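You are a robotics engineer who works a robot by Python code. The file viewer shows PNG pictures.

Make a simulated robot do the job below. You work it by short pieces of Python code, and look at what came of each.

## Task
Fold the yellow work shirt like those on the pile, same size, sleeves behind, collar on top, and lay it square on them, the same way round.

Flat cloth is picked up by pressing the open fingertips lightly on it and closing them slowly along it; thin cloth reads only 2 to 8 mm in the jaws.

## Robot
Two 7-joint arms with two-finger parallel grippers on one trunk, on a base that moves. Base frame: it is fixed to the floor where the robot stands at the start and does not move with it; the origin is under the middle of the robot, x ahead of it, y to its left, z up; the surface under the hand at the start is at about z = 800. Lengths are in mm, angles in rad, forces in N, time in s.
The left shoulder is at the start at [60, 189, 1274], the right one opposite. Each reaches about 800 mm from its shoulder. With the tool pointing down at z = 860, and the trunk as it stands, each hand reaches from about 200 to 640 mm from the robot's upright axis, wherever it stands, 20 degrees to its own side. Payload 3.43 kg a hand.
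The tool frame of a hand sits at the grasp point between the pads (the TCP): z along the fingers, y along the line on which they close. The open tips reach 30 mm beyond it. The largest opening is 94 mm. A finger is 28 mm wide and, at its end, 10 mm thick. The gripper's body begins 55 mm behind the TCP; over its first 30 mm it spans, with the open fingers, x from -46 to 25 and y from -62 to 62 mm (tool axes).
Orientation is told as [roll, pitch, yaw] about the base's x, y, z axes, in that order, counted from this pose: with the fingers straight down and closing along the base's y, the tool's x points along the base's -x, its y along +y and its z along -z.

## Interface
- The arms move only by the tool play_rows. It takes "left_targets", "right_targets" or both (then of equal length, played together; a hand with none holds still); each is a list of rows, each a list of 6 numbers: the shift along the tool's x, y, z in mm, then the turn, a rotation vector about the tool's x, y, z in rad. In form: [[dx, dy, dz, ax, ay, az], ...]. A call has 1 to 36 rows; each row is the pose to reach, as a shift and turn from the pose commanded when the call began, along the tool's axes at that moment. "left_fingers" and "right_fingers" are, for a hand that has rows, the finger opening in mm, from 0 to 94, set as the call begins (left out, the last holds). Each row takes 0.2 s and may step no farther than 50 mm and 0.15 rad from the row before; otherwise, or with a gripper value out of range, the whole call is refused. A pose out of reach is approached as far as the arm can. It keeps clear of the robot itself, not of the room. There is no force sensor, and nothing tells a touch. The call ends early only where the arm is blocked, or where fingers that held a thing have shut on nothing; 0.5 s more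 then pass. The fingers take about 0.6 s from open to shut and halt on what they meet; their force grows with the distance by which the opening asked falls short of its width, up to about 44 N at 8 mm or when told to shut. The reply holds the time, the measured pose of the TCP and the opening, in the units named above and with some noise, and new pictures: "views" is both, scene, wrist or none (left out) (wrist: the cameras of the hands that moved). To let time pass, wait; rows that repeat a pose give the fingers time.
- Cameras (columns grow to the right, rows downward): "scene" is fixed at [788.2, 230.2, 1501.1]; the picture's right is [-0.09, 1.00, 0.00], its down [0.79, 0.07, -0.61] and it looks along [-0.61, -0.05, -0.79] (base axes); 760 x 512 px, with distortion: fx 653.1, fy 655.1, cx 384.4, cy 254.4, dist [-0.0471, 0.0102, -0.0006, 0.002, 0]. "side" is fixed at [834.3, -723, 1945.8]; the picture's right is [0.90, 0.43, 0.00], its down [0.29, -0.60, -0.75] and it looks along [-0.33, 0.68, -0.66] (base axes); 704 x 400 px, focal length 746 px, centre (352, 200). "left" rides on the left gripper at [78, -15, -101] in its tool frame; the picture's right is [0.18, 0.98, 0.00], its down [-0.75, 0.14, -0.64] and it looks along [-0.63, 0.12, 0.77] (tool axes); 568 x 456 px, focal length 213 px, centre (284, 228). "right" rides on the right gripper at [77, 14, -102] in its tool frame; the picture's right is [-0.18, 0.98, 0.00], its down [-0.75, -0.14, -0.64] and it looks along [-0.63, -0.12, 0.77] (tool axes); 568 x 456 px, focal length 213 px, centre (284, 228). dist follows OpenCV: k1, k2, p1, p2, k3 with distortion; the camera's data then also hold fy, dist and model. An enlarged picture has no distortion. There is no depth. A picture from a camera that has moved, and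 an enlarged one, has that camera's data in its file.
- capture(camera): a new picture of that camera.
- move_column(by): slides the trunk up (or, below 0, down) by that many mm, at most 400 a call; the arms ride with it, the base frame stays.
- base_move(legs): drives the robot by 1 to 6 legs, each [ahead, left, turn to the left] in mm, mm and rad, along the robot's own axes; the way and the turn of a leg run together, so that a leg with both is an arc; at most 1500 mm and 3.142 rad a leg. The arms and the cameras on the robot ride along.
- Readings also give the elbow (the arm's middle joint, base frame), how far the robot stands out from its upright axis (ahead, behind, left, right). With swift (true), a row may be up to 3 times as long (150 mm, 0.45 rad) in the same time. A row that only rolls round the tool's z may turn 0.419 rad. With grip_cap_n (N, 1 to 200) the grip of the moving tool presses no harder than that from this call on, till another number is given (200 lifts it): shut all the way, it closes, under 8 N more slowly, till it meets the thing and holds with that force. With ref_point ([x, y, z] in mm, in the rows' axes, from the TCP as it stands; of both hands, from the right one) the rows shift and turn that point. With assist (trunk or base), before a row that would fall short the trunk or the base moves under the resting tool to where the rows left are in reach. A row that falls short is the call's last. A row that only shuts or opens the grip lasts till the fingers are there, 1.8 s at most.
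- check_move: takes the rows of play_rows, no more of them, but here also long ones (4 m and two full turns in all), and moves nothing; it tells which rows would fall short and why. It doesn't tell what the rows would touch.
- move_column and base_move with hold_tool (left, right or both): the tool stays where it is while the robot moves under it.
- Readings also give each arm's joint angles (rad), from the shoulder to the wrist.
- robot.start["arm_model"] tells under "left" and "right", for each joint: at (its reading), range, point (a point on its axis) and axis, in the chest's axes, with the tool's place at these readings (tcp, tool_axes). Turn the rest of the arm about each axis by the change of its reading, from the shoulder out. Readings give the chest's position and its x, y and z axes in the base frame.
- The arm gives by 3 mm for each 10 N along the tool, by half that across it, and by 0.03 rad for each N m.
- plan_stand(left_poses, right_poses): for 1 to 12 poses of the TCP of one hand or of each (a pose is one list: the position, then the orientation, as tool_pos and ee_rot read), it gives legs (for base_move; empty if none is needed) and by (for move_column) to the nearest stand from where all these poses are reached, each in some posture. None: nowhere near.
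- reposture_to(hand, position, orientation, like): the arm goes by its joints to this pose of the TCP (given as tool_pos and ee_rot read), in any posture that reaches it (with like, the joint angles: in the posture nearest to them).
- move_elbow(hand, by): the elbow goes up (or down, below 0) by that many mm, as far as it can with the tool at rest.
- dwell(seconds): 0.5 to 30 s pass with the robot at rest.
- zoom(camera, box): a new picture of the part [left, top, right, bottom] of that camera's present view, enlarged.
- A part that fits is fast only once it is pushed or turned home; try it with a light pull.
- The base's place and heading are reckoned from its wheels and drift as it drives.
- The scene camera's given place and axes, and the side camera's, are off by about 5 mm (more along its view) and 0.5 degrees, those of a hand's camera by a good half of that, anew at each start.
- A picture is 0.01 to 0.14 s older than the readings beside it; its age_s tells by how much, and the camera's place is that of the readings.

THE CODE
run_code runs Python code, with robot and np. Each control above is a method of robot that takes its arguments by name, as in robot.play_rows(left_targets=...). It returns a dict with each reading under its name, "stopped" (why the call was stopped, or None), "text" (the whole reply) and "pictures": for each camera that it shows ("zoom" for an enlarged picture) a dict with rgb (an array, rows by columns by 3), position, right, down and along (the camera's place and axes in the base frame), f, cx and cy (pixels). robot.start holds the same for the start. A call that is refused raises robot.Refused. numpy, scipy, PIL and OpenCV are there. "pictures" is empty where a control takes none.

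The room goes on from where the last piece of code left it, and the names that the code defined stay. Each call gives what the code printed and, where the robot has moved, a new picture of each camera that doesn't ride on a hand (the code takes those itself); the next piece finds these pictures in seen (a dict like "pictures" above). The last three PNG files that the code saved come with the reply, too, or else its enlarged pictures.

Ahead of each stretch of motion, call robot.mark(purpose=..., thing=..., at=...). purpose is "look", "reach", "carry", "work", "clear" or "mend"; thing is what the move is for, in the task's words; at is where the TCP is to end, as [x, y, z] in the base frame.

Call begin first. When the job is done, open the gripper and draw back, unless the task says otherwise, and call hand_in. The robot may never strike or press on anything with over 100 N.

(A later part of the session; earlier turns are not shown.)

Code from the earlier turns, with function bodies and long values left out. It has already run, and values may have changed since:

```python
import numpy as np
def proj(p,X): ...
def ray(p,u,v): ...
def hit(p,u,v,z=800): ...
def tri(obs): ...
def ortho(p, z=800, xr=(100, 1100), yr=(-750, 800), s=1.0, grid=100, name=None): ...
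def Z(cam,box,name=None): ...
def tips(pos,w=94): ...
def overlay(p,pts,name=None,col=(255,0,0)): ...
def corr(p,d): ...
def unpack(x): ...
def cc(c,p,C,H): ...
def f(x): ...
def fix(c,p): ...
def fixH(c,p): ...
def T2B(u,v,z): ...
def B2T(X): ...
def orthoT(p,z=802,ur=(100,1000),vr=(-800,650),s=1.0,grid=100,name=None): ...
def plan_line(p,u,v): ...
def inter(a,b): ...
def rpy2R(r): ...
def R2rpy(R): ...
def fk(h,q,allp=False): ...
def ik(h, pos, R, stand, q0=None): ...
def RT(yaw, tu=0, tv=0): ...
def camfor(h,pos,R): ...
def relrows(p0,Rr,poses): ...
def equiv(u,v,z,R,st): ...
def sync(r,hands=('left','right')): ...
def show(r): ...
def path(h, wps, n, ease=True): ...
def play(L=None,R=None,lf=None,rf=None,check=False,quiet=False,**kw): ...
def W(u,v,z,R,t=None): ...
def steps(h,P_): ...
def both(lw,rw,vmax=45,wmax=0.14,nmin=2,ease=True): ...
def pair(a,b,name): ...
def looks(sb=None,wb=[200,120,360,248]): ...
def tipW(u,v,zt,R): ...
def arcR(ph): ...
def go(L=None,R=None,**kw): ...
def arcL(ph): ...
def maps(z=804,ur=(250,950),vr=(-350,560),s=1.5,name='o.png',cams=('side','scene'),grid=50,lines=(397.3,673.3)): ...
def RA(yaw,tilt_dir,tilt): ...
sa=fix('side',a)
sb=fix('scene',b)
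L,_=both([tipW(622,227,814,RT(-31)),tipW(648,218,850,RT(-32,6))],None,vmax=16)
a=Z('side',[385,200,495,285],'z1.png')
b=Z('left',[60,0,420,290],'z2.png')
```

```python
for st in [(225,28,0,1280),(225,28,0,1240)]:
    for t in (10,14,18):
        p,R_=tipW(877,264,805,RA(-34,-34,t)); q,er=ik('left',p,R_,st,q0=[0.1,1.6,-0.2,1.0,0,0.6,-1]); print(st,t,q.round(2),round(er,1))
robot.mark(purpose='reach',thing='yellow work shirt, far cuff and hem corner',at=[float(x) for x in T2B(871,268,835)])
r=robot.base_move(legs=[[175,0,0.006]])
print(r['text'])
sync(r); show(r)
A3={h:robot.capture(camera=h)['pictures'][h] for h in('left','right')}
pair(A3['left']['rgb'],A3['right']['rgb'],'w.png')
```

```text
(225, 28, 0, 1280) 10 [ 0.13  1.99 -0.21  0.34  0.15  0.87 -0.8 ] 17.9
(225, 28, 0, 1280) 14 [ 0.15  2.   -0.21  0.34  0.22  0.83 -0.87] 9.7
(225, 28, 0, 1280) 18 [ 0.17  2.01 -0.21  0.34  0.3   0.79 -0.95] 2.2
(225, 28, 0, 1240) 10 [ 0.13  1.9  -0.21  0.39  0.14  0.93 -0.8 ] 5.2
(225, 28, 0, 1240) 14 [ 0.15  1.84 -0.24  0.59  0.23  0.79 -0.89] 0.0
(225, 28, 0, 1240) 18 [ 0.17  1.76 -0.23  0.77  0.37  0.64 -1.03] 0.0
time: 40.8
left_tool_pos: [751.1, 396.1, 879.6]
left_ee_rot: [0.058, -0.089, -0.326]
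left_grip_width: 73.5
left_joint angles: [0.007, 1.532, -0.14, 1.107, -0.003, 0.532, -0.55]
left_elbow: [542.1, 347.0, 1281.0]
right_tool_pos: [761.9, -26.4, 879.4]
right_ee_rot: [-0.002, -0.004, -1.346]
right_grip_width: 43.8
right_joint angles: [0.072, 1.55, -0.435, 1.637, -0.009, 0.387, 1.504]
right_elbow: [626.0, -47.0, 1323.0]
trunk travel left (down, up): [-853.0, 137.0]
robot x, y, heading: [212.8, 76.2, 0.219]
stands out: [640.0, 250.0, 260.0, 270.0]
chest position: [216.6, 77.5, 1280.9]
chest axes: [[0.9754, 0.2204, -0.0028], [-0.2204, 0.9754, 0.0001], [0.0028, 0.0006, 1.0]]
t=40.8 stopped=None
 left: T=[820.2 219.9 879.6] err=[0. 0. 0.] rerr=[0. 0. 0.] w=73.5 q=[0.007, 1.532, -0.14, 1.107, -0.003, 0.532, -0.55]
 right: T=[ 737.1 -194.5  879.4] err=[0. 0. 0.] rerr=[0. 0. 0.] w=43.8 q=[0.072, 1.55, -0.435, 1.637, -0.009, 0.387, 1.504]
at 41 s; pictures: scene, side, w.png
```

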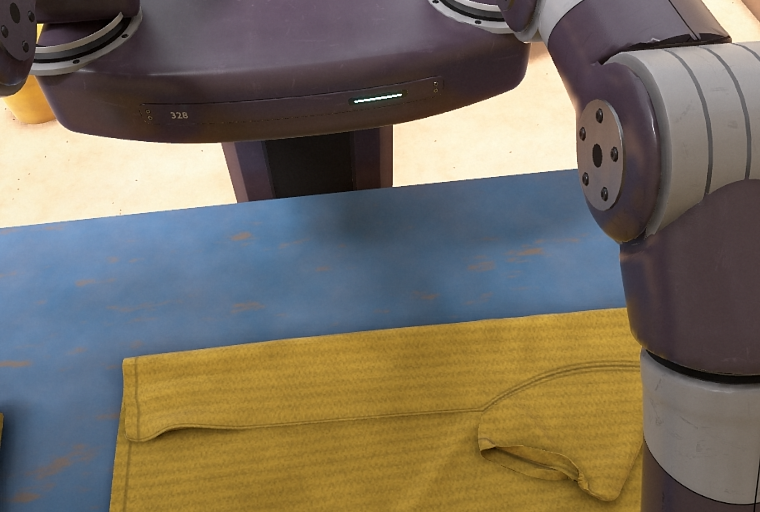

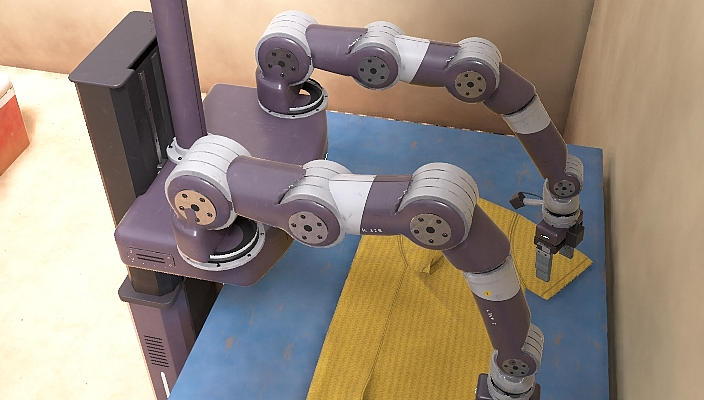

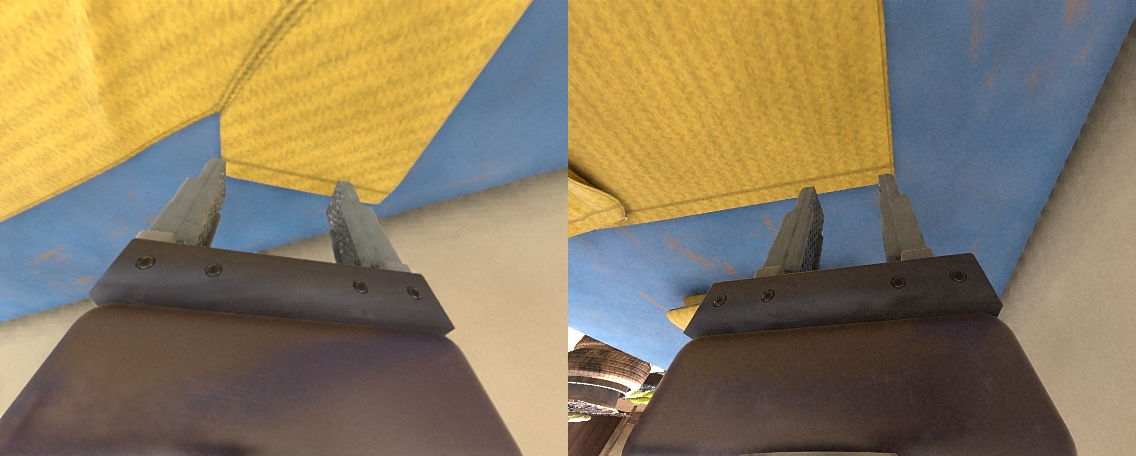

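```python
l=fix('left',A3['left']); rr=fix('right',A3['right'])
print('L armpit',B2T(hit(l,219.5,112,803)),'tip',B2T(hit(l,379,204.5,803)),'cuff',B2T(hit(l,228,176,803)),'side',B2T(hit(l,0,222,803)))
print('R side',B2T(hit(rr,316,0,803)),B2T(hit(rr,324,170,803)),'hem',B2T(hit(rr,70,220,803)),B2T(hit(rr,308,185,803)),'nearflap corner',B2T(hit(rr,58,214,808)))
sd=fix('side',robot.capture(camera='side')['pictures']['side'])
print('map armpit',B2T(hit(sd,525.5,289.5,802)),'tip',B2T(hit(sd,592.5,262,802)),'lower',B2T(hit(sd,546.5,299.5,802)))
```

```text
L armpit [775.2191926  193.30521061 803.        ] tip [911.15015007 297.34879478 803.        ] cuff [822.96364266 171.24691372 803.        ] side [782.25499731 -69.70244617 803.        ]
R side [775.21033131 -96.4612535  803.        ] [ 773.2586629  -201.77524762  803.        ] hem [ 504.18867442 -209.91597565  803.        ] [ 757.62558909 -214.05612485  803.        ] nearflap corner [ 505.51356073 -198.40630428  808.        ]
map armpit [772.63410881 190.86295988 802.        ] tip [907.06405445 303.18536914 802.        ] lower [815.528304   173.46688945 802.        ]
at 41 s; pictures: none, as the robot has not moved
```

```python
def cornW(u,v,z,R): return (T2B(u,v,z)-30*R[:,2]-14*R[:,0],R)
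def sm(x): x=min(1,max(0,x)); return x*x*(3-2*x)
def farL(ph,tilt1=26,yaw1=30):
    s=np.radians(ph); k=sm((ph-10)/150)
    rho=170.7-19*sm(ph/90)
    yaw=-35.4+(yaw1+35.4)*k
    R=RA(yaw,yaw,15+(tilt1-15)*k)
    return cornW(682.5+rho*np.cos(s),248.5,802+rho*np.sin(s)+4*ph/180,R)
def farR(ph):
    s=np.radians(ph); rho=50.8-13*sm(ph/140)
    return tipW(672.5+rho*np.cos(s),-192,802+rho*np.sin(s)+4*ph/180,RT(-90,28*sm((ph-10)/150)))
RL0=RA(-35.4,-35.4,15)
phs=list(np.linspace(8,165,18))
for dz in (0,35):
    sh=lambda P_:[(p+np.array([0,0,dz]),R) for p,R in P_]
    L=[cornW(866.5,267.2,815,RL0),cornW(866.5,267.2,799,RL0),cornW(853.2,248.5,799,RL0)]+[farL(p) for p in phs]
    R=[tipW(742.5,-192,815,RT(-90)),tipW(742.5,-192,799,RT(-90)),tipW(723.3,-192,799,RT(-90))]+[farR(p) for p in phs]
    print(dz); play(sh(L),sh(R),check=True)
```

```text
0
left hand would fall short: row 2 (row 2: the arm is stretched; short by 17.0 mm and 0.0 rad; another posture of the arm reaches the last pose; with assist the robot looks for a place from which the rows are in reach)
35
every row is in reach
at 41 s; pictures: scene, side
```

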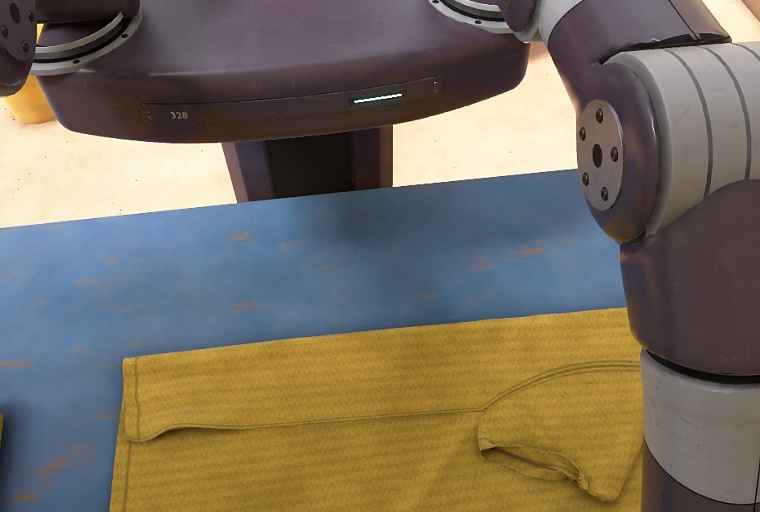

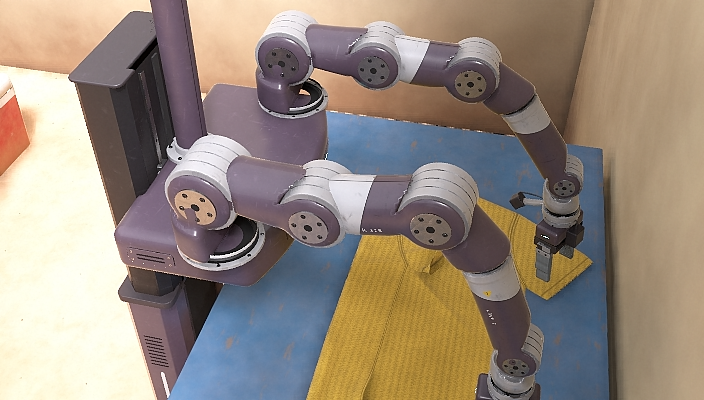

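```python
L,R=both([cornW(866.5,267.2,857,RL0)],[tipW(742.5,-192,857,RT(-90))],vmax=25)
r=go(L,R,lf=52,rf=42)
if r:
    r=robot.move_column(by=-45); sync(r); show(r); print(r['chest position'])
    looks(wb=[170,90,400,275])
    a=Z('side',[510,215,620,310],'z1.png')
```

```text
t=42.2 stopped=None
 left: T=[871.  263.7 889.4] err=[-0.2 -0.2 -0.2] rerr=[ 0.001 -0.001 -0.005] w=54.1 q=[0.145, 1.693, -0.208, 0.801, 0.286, 0.681, -0.974]
 right: T=[ 742.5 -191.6  887. ] err=[0.  0.4 0. ] rerr=[-0.004  0.001  0.001] w=43.8 q=[0.065, 1.538, -0.438, 1.627, -0.009, 0.412, 1.513]
t=43.4 stopped=None
 left: T=[871.5 264.3 844.4] err=[0. 0. 0.] rerr=[0. 0. 0.] w=51.3 q=[0.145, 1.702, -0.211, 0.787, 0.284, 0.691, -0.972]
 right: T=[ 742.4 -192.1  842.5] err=[0. 0. 0.] rerr=[0. 0. 0.] w=43.8 q=[0.065, 1.531, -0.424, 1.62, -0.009, 0.412, 1.511]
[215.8, 77.6, 1236.2]
at 43 s; pictures: scene, side, w.png, z1.png
```

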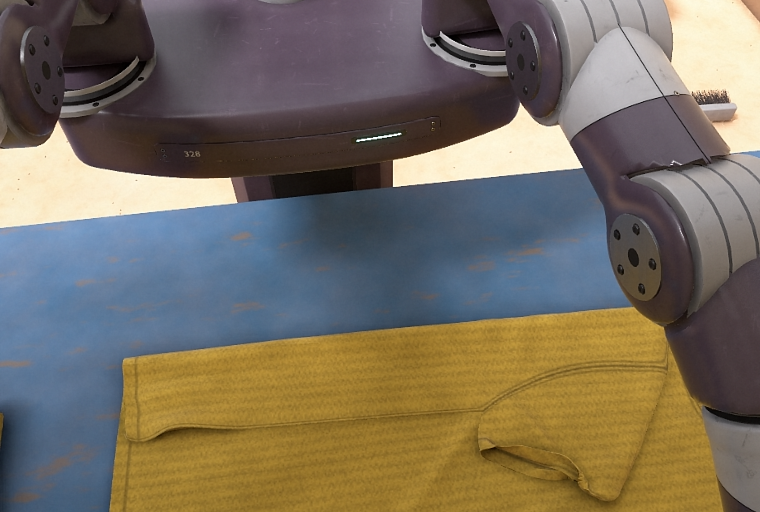

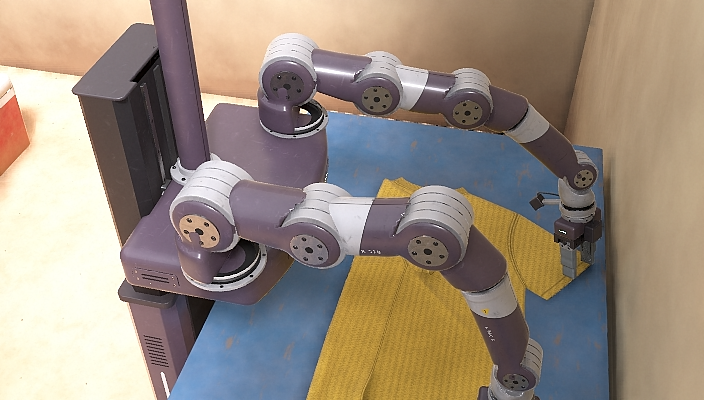

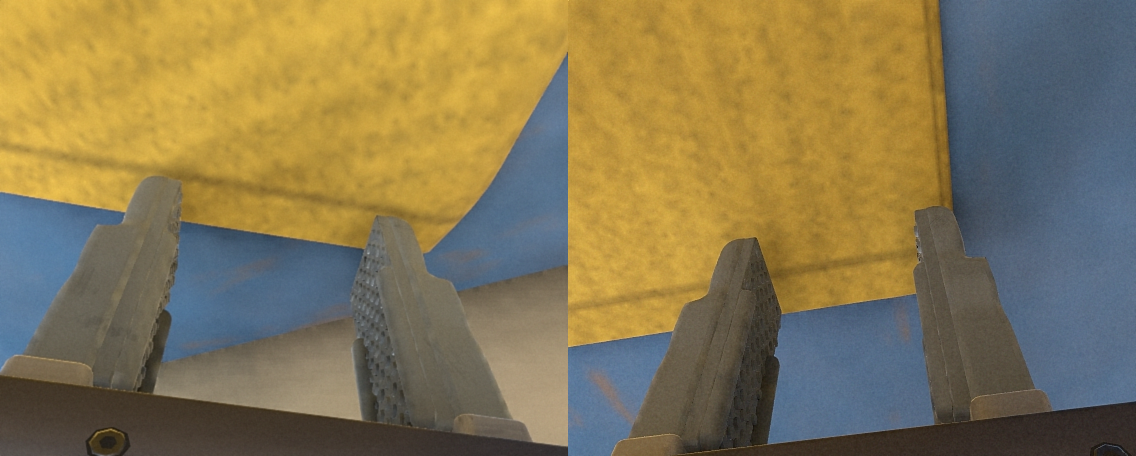

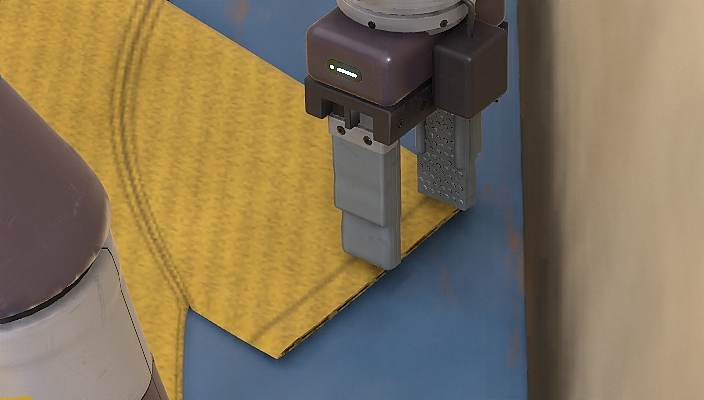

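```python
L=path('left',[cornW(864,269,800,RL0)],3); R=path('right',[tipW(741.5,-192,800,RT(-90))],3)
r=go(L,R)
looks(wb=[190,110,380,262])
```

```text
t=44.6 stopped=None
 left: T=[869.9 265.  836.3] err=[ 1.2 -0.7  3.7] rerr=[ 0.003 -0.002  0.004] w=51.3 q=[0.147, 1.731, -0.209, 0.752, 0.281, 0.691, -0.962]
 right: T=[ 741.6 -192.6  831.7] err=[ 0.1 -0.6  1.7] rerr=[ 0.003 -0.     0.   ] w=40.7 q=[0.068, 1.56, -0.415, 1.588, 0.01, 0.405, 1.492]
at 45 s; pictures: scene, side, w.png
```

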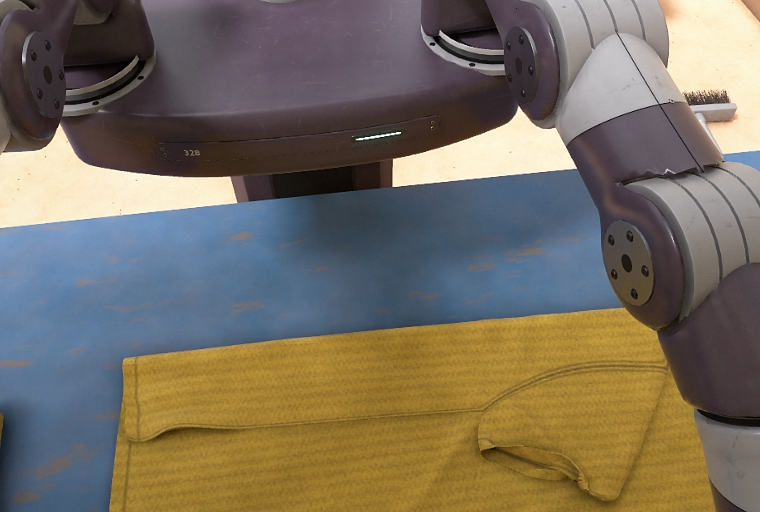

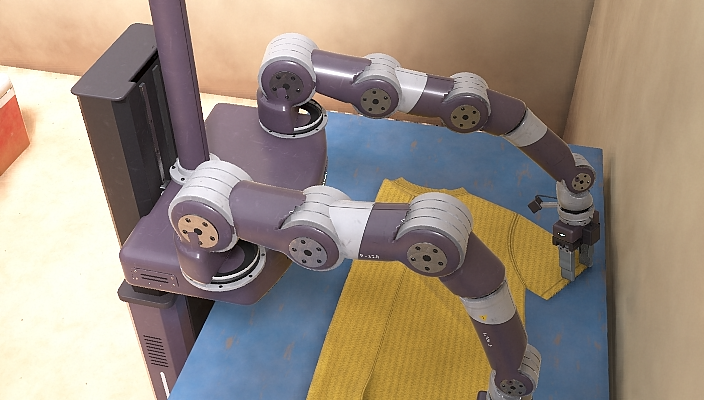

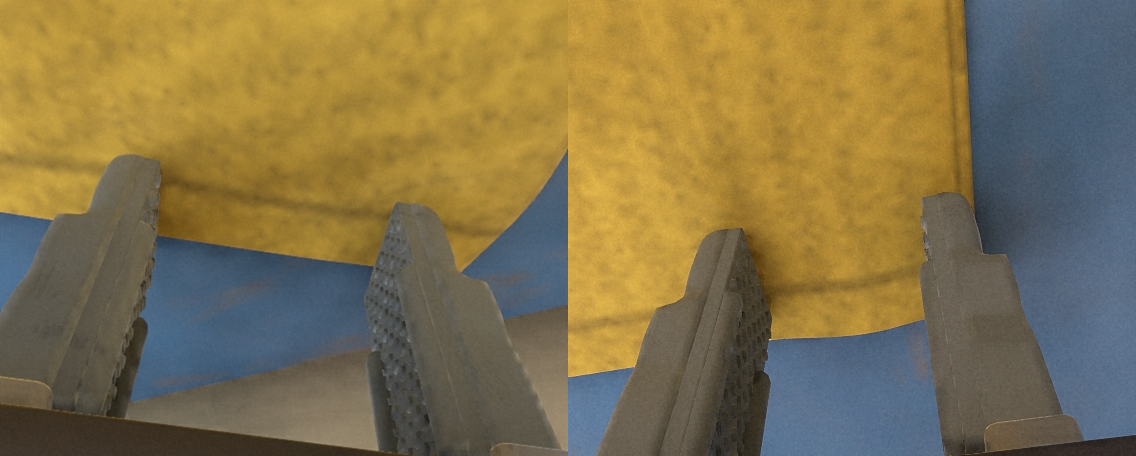

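```python
L=path('left',[cornW(857.5,259.8,801,RL0)],2,ease=False); R=path('right',[tipW(732.5,-192,799.5,RT(-90))],2,ease=False)
r=go(L,R,lf=28,rf=23,grip_cap_n=7)
L=path('left',[cornW(850.4,249.8,801.5,RL0)],2,ease=False); R=path('right',[tipW(723,-192,800,RT(-90))],2,ease=False)
r=go(L+L[-1:]*2,R+R[-1:]*2,lf=0,rf=0,grip_cap_n=25)
looks(wb=[170,80,400,265])
a=Z('side',[490,205,620,310],'z1.png')
```

```text
t=46.3 stopped=None
 left: T=[861.8 256.7 836.6] err=[-0.4  0.2  3. ] rerr=[-0.001 -0.002  0.007] w=30.6 q=[0.133, 1.665, -0.182, 0.864, 0.309, 0.618, -0.979]
 right: T=[ 732.7 -191.7  831.7] err=[0.2 0.3 2.2] rerr=[ 0.002 -0.002  0.001] w=21.8 q=[0.068, 1.539, -0.403, 1.635, 0.005, 0.368, 1.494]
t=47.6 stopped=None
 left: T=[854.9 246.5 836.6] err=[-0.2  0.1  2.5] rerr=[ 0.001 -0.004  0.006] w=4.2 q=[0.117, 1.611, -0.154, 0.951, 0.333, 0.555, -0.995]
 right: T=[ 724.7 -191.7  832. ] err=[1.7 0.3 2. ] rerr=[ 0.005 -0.004  0.001] w=3.3 q=[0.07, 1.517, -0.393, 1.682, 0.01, 0.328, 1.487]
at 48 s; pictures: scene, side, w.png, z1.png
```

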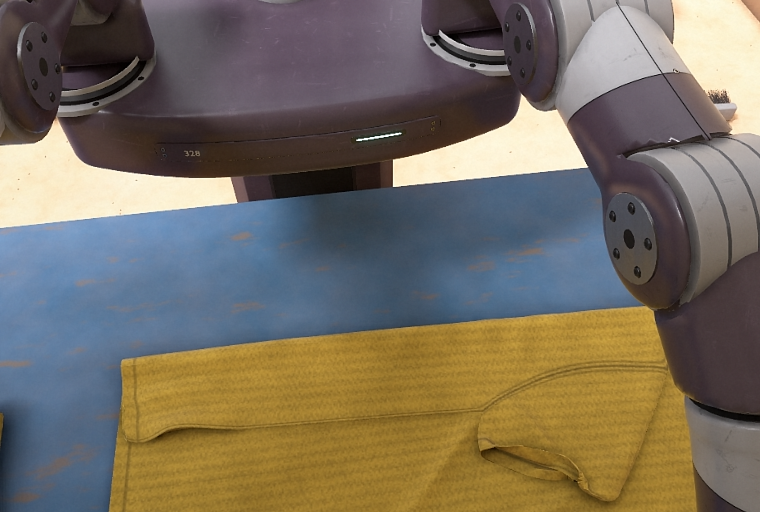

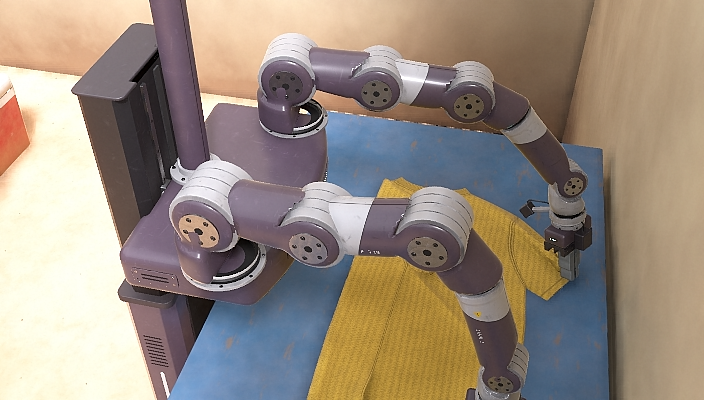

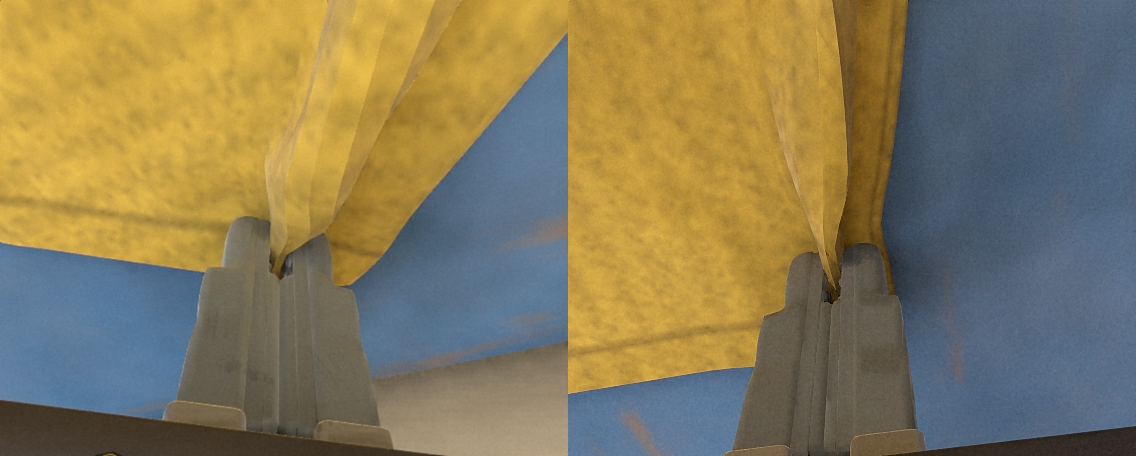

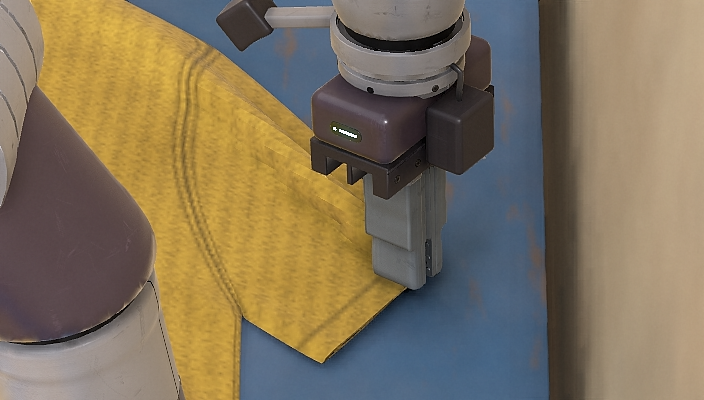

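```python
def farL(ph,tilt1=28,yaw1=30):
    s=np.radians(ph); k=sm((ph-10)/150)
    rho=168-20*sm(ph/90)
    yaw=-35.4+(yaw1+35.4)*k
    R=RA(yaw,yaw,15+(tilt1-15)*k)
    return cornW(682.5+rho*np.cos(s),249.8,804+rho*np.sin(s)+4*ph/180,R)
phs=[4,10,18,27,36,45,54,63,72,81,90,99,108,117,126,135,143,150,155]
robot.mark(purpose='work',thing='yellow work shirt, fold the far side in',at=[float(x) for x in farL(165)[0]])
r=go([farL(p) for p in phs],[farR(p) for p in phs],views='wrist')
if r:
    pair(r['pictures']['left']['rgb'],r['pictures']['right']['rgb'],'w.png')
    a=Z('side',[300,150,620,400],'z1.png')
    maps(ur=(300,850),s=1.4,cams=('scene','side'),lines=(403,679))
```

```text
NOT PLAYED: right hand would fall short: row 13, 18, 19 (row 13: joint 3 at its end (1 is at the shoulder); short by 4.0 mm and 0.017 rad; another posture of the arm reaches the last pose; with assist the robot looks for a place from which the rows are in reach)
at 48 s; pictures: scene, side
```

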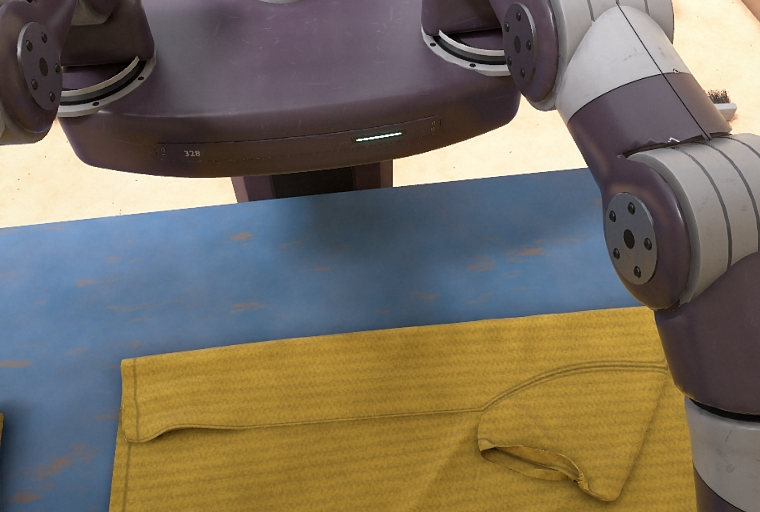

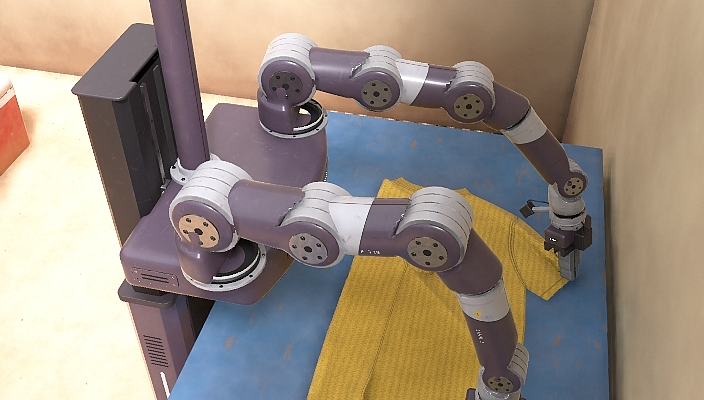

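```python
def farR(ph,lean=28,p0=10,p1=160):
    s=np.radians(ph); rho=50.8-13*sm(ph/140)
    return tipW(672.5+rho*np.cos(s),-192,802+rho*np.sin(s)+4*ph/180,RT(-90,lean*sm((ph-p0)/(p1-p0))))
full=phs+[160,165]
for a_ in [(25,10,160),(22,10,160),(28,0,175),(25,0,175),(18,10,160),(32,0,150)]:
    print(a_,end=' '); play([farL(p) for p in full],[farR(p,*a_) for p in full],check=True)
```

```text
(25, 10, 160) right hand would fall short: row 14 (row 14: joint 3 at its end (1 is at the shoulder); short by 5.0 mm and 0.017 rad; another posture of the arm reaches the last pose; with assist the robot looks for a place from which the rows are in reach)
(22, 10, 160) right hand would fall short: row 15 (row 15: joint 3 at its end (1 is at the shoulder); short by 6.0 mm and 0.017 rad; another posture of the arm reaches the last pose; with assist the robot looks for a place from which the rows are in reach)
(28, 0, 175) right hand would fall short: row 14, 19, 20, 21 (row 14: joint 3 at its end (1 is at the shoulder); short by 6.0 mm and 0.035 rad; another posture of the arm reaches the last pose; with assist the robot looks for a place from which the rows are in reach)
(25, 0, 175) right hand would fall short: row 15 (row 15: joint 3 at its end (1 is at the shoulder); short by 7.0 mm and 0.035 rad; another posture of the arm reaches the last pose; with assist the robot looks for a place from which the rows are in reach)
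(18, 10, 160) every row is in reach
(32, 0, 150) right hand would fall short: row 15, 16, 17, 18, 19, 20, 21 (row 15: joint 3, 5 at its end (1 is at the shoulder); short by 8.0 mm and 0.035 rad; another posture of the arm reaches the last pose; with assist the robot looks for a place from which the rows are in reach)
at 48 s; pictures: scene, side
```

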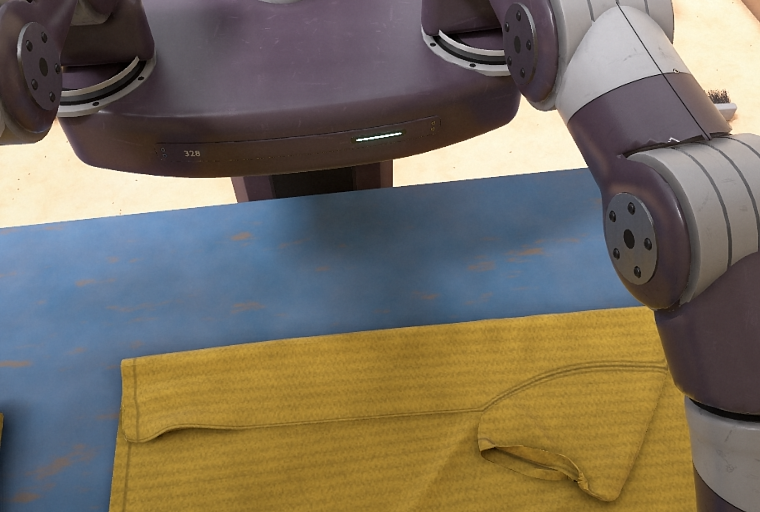

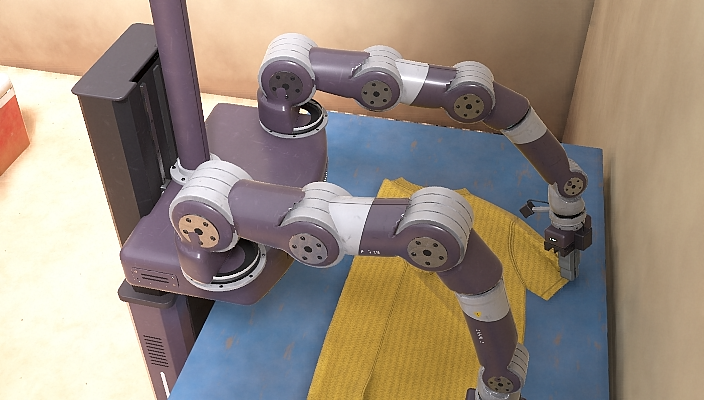

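```python
r=go([farL(p) for p in phs],[farR(p,16) for p in phs],views='wrist')
if r:
    pair(r['pictures']['left']['rgb'],r['pictures']['right']['rgb'],'w.png')
    a=Z('side',[300,150,620,400],'z1.png')
    maps(ur=(300,850),s=1.4,cams=('scene','side'),lines=(403,679))
```

```text
t=52.5 stopped=None
 left: T=[546.2 247.4 903.7] err=[-0.7 -1.5  0.6] rerr=[-0.003  0.001  0.003] w=3.7 q=[-0.091, -0.056, 1.641, 1.581, 0.585, -0.506, 0.033]
 right: T=[ 630.8 -190.6  851.6] err=[0.8 1.4 1.3] rerr=[ 0.005 -0.001 -0.004] w=3.5 q=[0.103, 1.306, -0.23, 2.265, -0.07, -0.482, 1.538]
at 53 s; pictures: scene, side, w.png, z1.png, o.png
```

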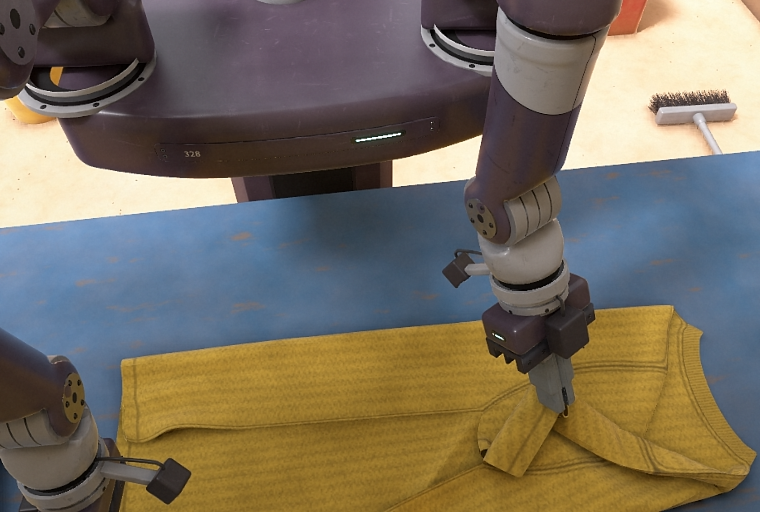

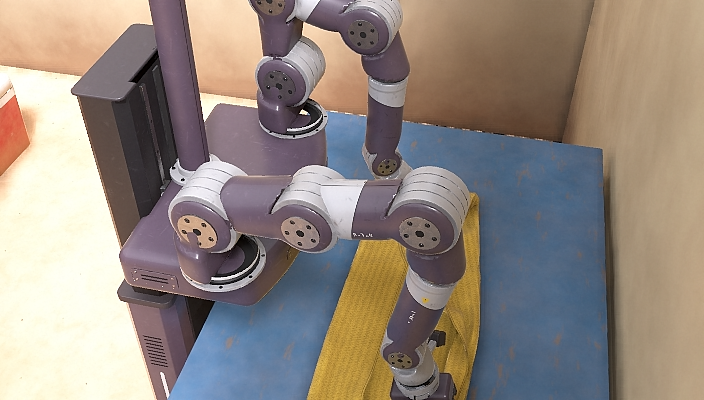

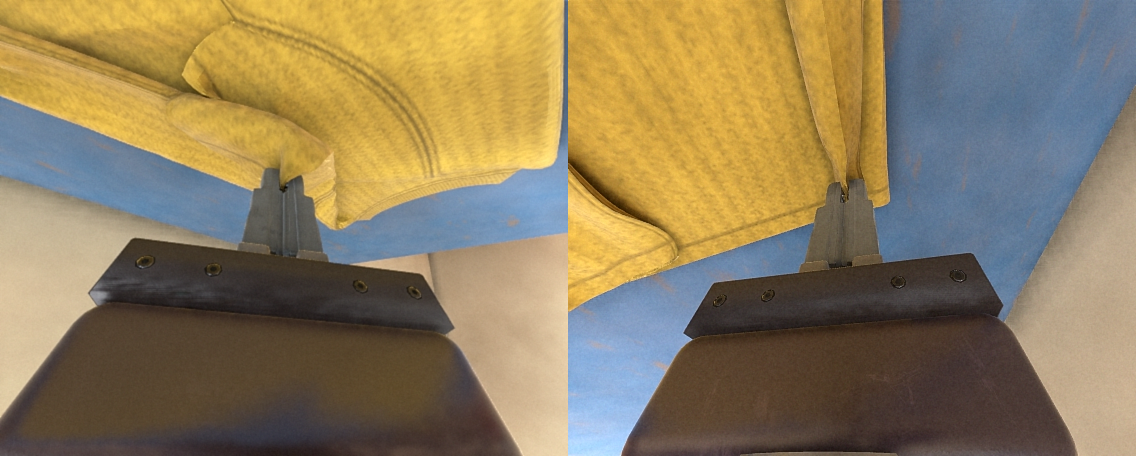

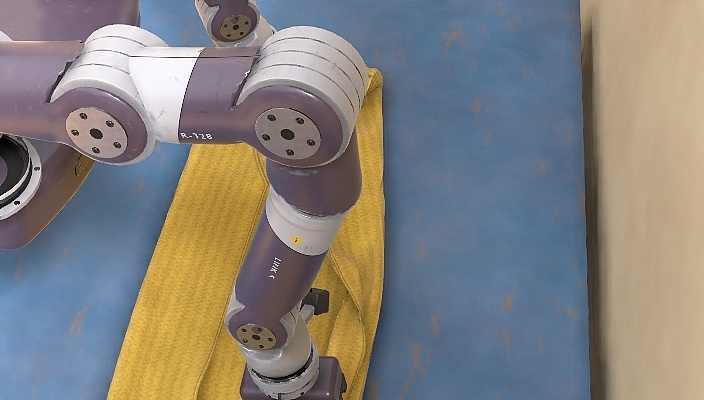

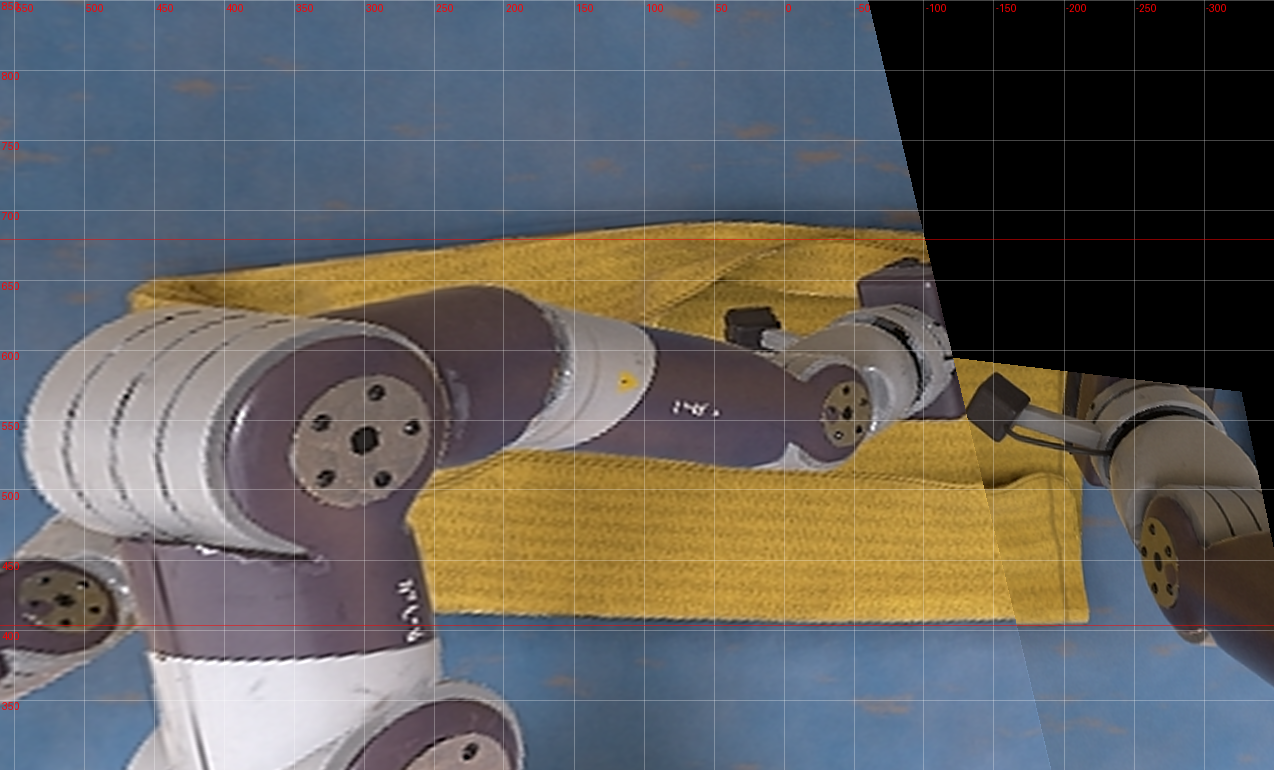

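```python
a=Z('scene',[470,370,760,512],'z1.png')
b=Z('left',[150,70,420,270],'z2.png')
c=Z('side',[430,180,510,260],'z3.png')
```

```text
at 53 s; pictures: z1.png, z2.png, z3.png
```

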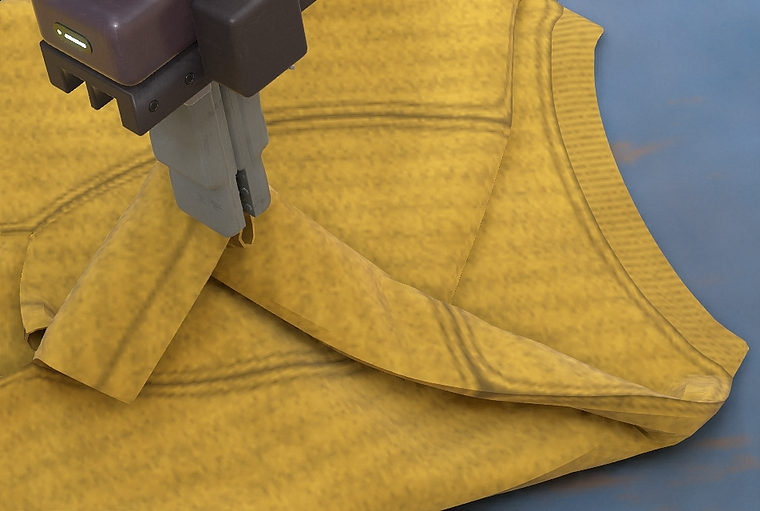

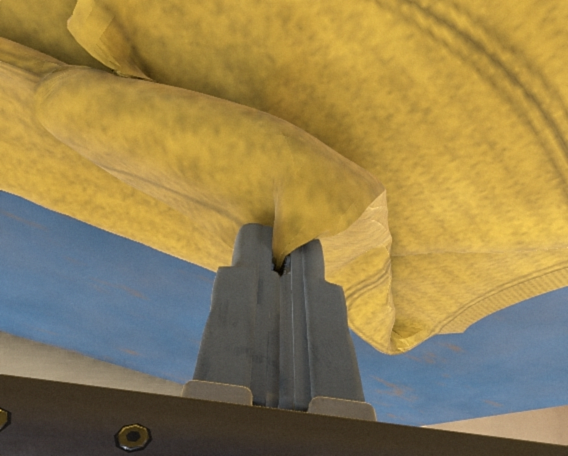

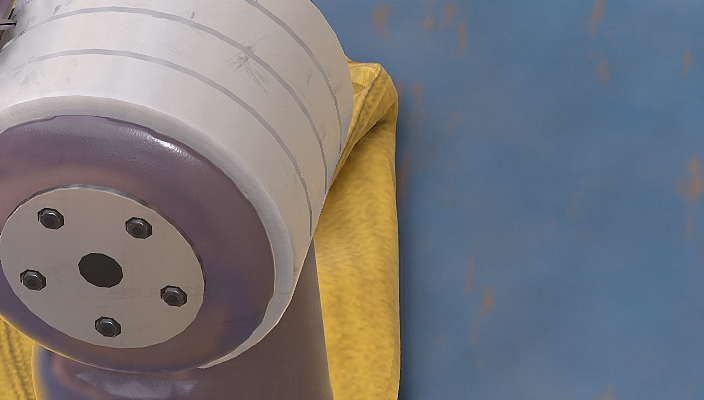

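```python
robot.mark(purpose='mend',thing='yellow work shirt, ease the far shoulder fold back out',at=[float(x) for x in T2B(600,272,930)])
L,R=both([cornW(605,274,900,RA(22,22,25))],[tipW(640,-183,823,RT(-90,16))],vmax=16)
r=go(L,R,views='wrist')
if r:
    a=Z('scene',[440,330,760,512],'z1.png')
    pair(r['pictures']['left']['rgb'],r['pictures']['right']['rgb'],'w.png')
    maps(ur=(300,850),s=1.4,cams=('scene','side'),lines=(403,679))
```

```text
t=54.1 stopped=None
 left: T=[604.5 273.2 933.2] err=[-0.5 -0.9  0.1] rerr=[ 0.002 -0.001  0.009] w=3.7 q=[0.098, 0.063, 1.356, 1.604, 0.398, -0.328, -0.11]
 right: T=[ 631.9 -182.1  853. ] err=[0.1 0.9 1.2] rerr=[ 0.004 -0.001 -0.004] w=3.5 q=[0.073, 1.306, -0.232, 2.267, -0.052, -0.482, 1.55]
at 54 s; pictures: scene, side, z1.png, w.png, o.png
```

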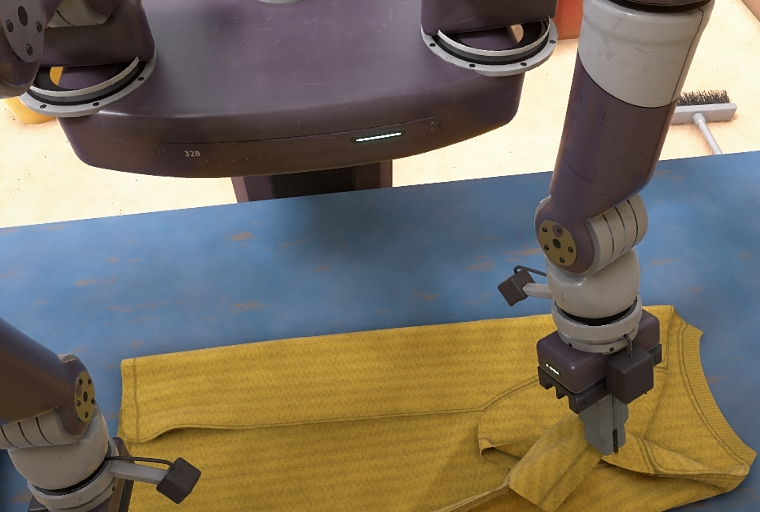

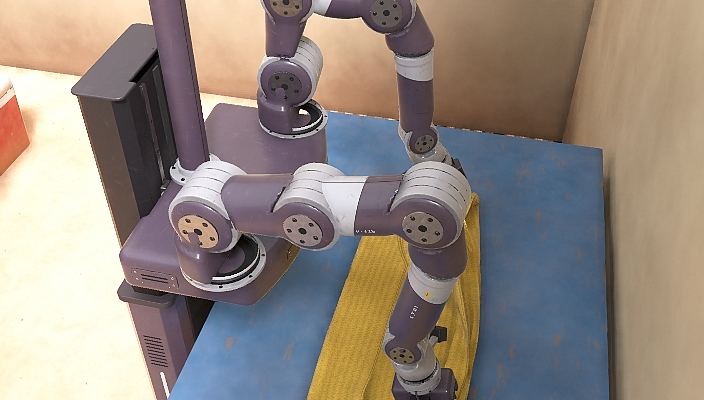

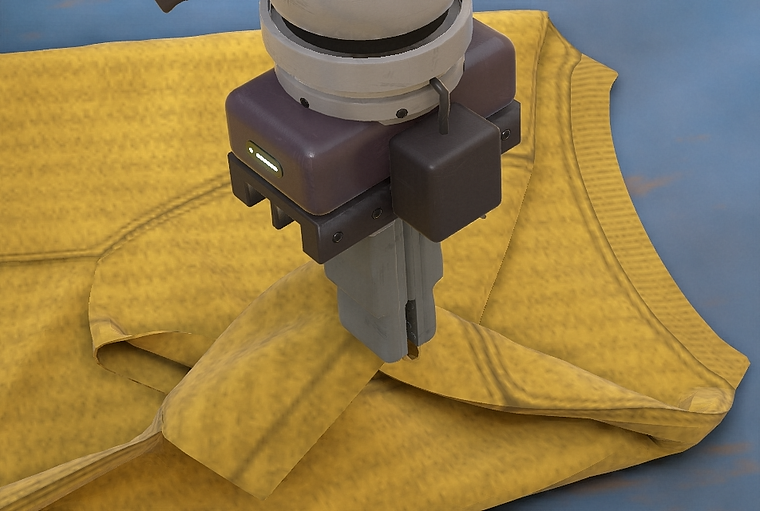

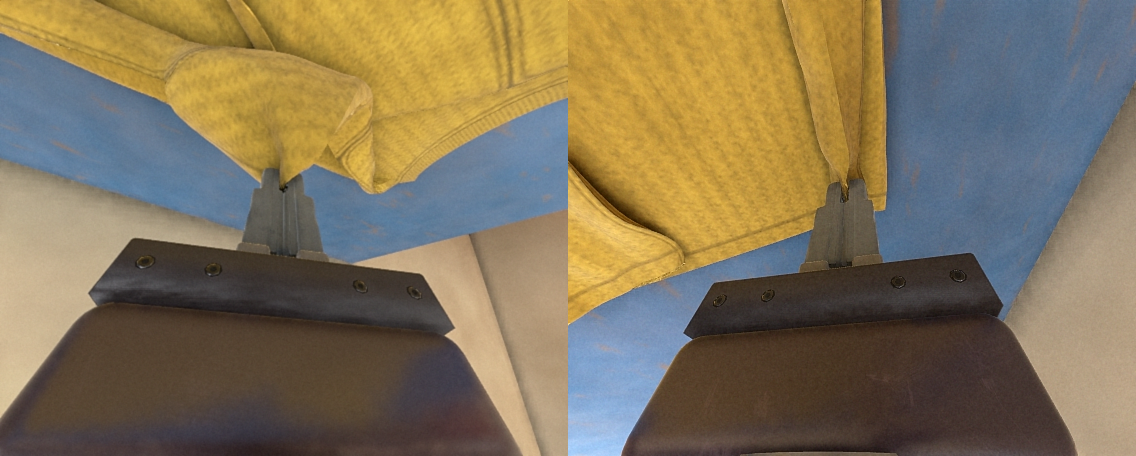

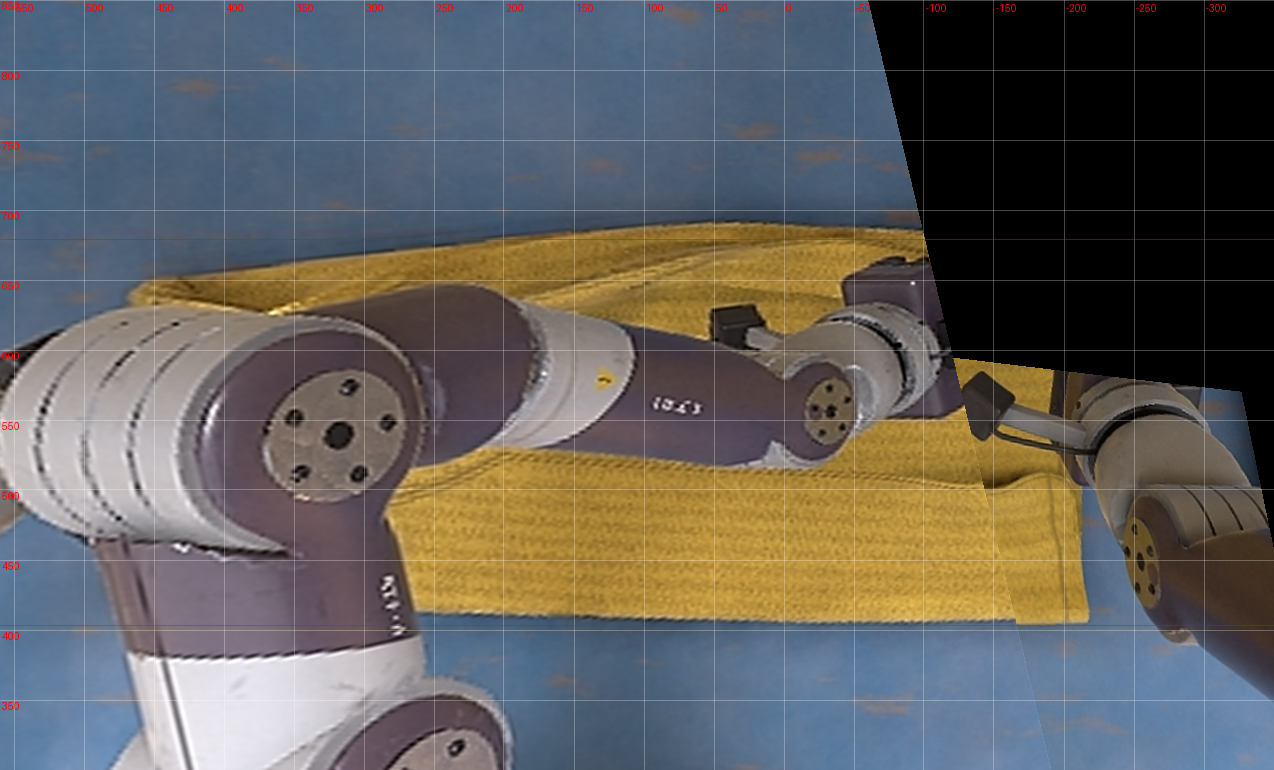

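```python
L,R=both([cornW(670,260,955,RA(0,0,22)),cornW(745,255,948,RA(-18,-18,18)),cornW(795,254,915,RA(-26,-26,16))],
         [tipW(662,-186,835,RT(-90,12)),tipW(685,-188,840,RT(-90,8)),tipW(698,-189,836,RT(-90,5))],vmax=26)
r=go(L,R,views='wrist')
if r:
    a=Z('side',[400,170,600,380],'z1.png')
    pair(r['pictures']['left']['rgb'],r['pictures']['right']['rgb'],'w.png')
    maps(ur=(300,850),s=1.4,cams=('scene','side'),lines=(403,679))
```

```text
NOT PLAYED: right hand would fall short: row 9, 10, 11 (row 9: the arm can't take that pose from this posture; short by 4.0 mm and 0.017 rad; another posture of the arm reaches the last pose; with assist the robot looks for a place from which the rows are in reach)
at 54 s; pictures: scene, side
```

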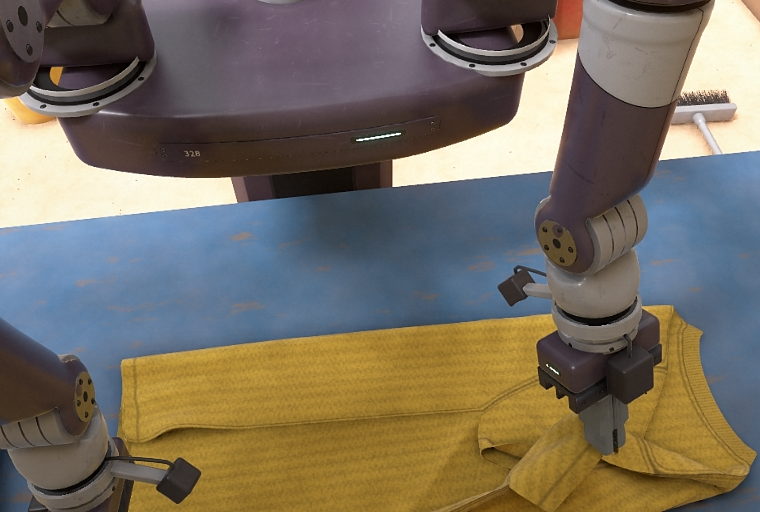

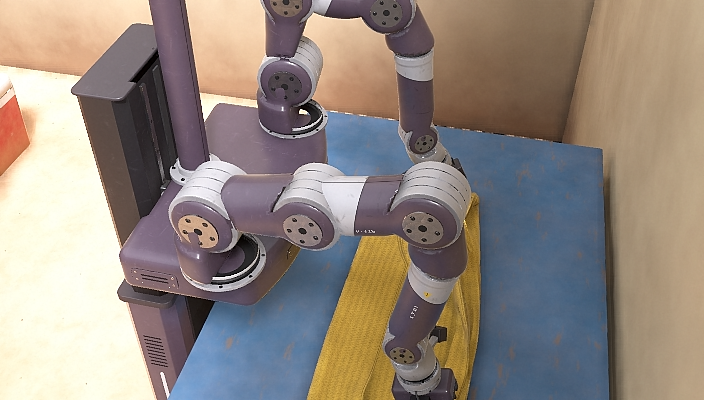

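```python
L,R=both([cornW(670,260,955,RA(0,0,22)),cornW(745,255,948,RA(-18,-18,18)),cornW(795,254,915,RA(-26,-26,16))],
         [tipW(662,-186,835,RT(-90,17)),tipW(685,-188,840,RT(-90,18)),tipW(698,-189,836,RT(-90,19))],vmax=26)
r=go(L,R,views='wrist')
if r:
    a=Z('side',[400,170,600,380],'z1.png')
    pair(r['pictures']['left']['rgb'],r['pictures']['right']['rgb'],'w.png')
    maps(ur=(300,850),s=1.4,cams=('scene','side'),lines=(403,679))
```

```text
t=57.1 stopped=None
 left: T=[798.3 251.3 947.8] err=[-1.4 -0.4  0.1] rerr=[-0.005 -0.001  0.009] w=3.7 q=[0.131, 0.625, 1.063, 0.656, 0.284, 0.581, -0.794]
 right: T=[ 688.  -187.7  865.5] err=[-0.2  1.3  1.1] rerr=[ 0.012 -0.001 -0.004] w=3.5 q=[0.084, 1.286, -0.262, 2.135, -0.108, -0.356, 1.599]
at 57 s; pictures: scene, side, z1.png, w.png, o.png
```

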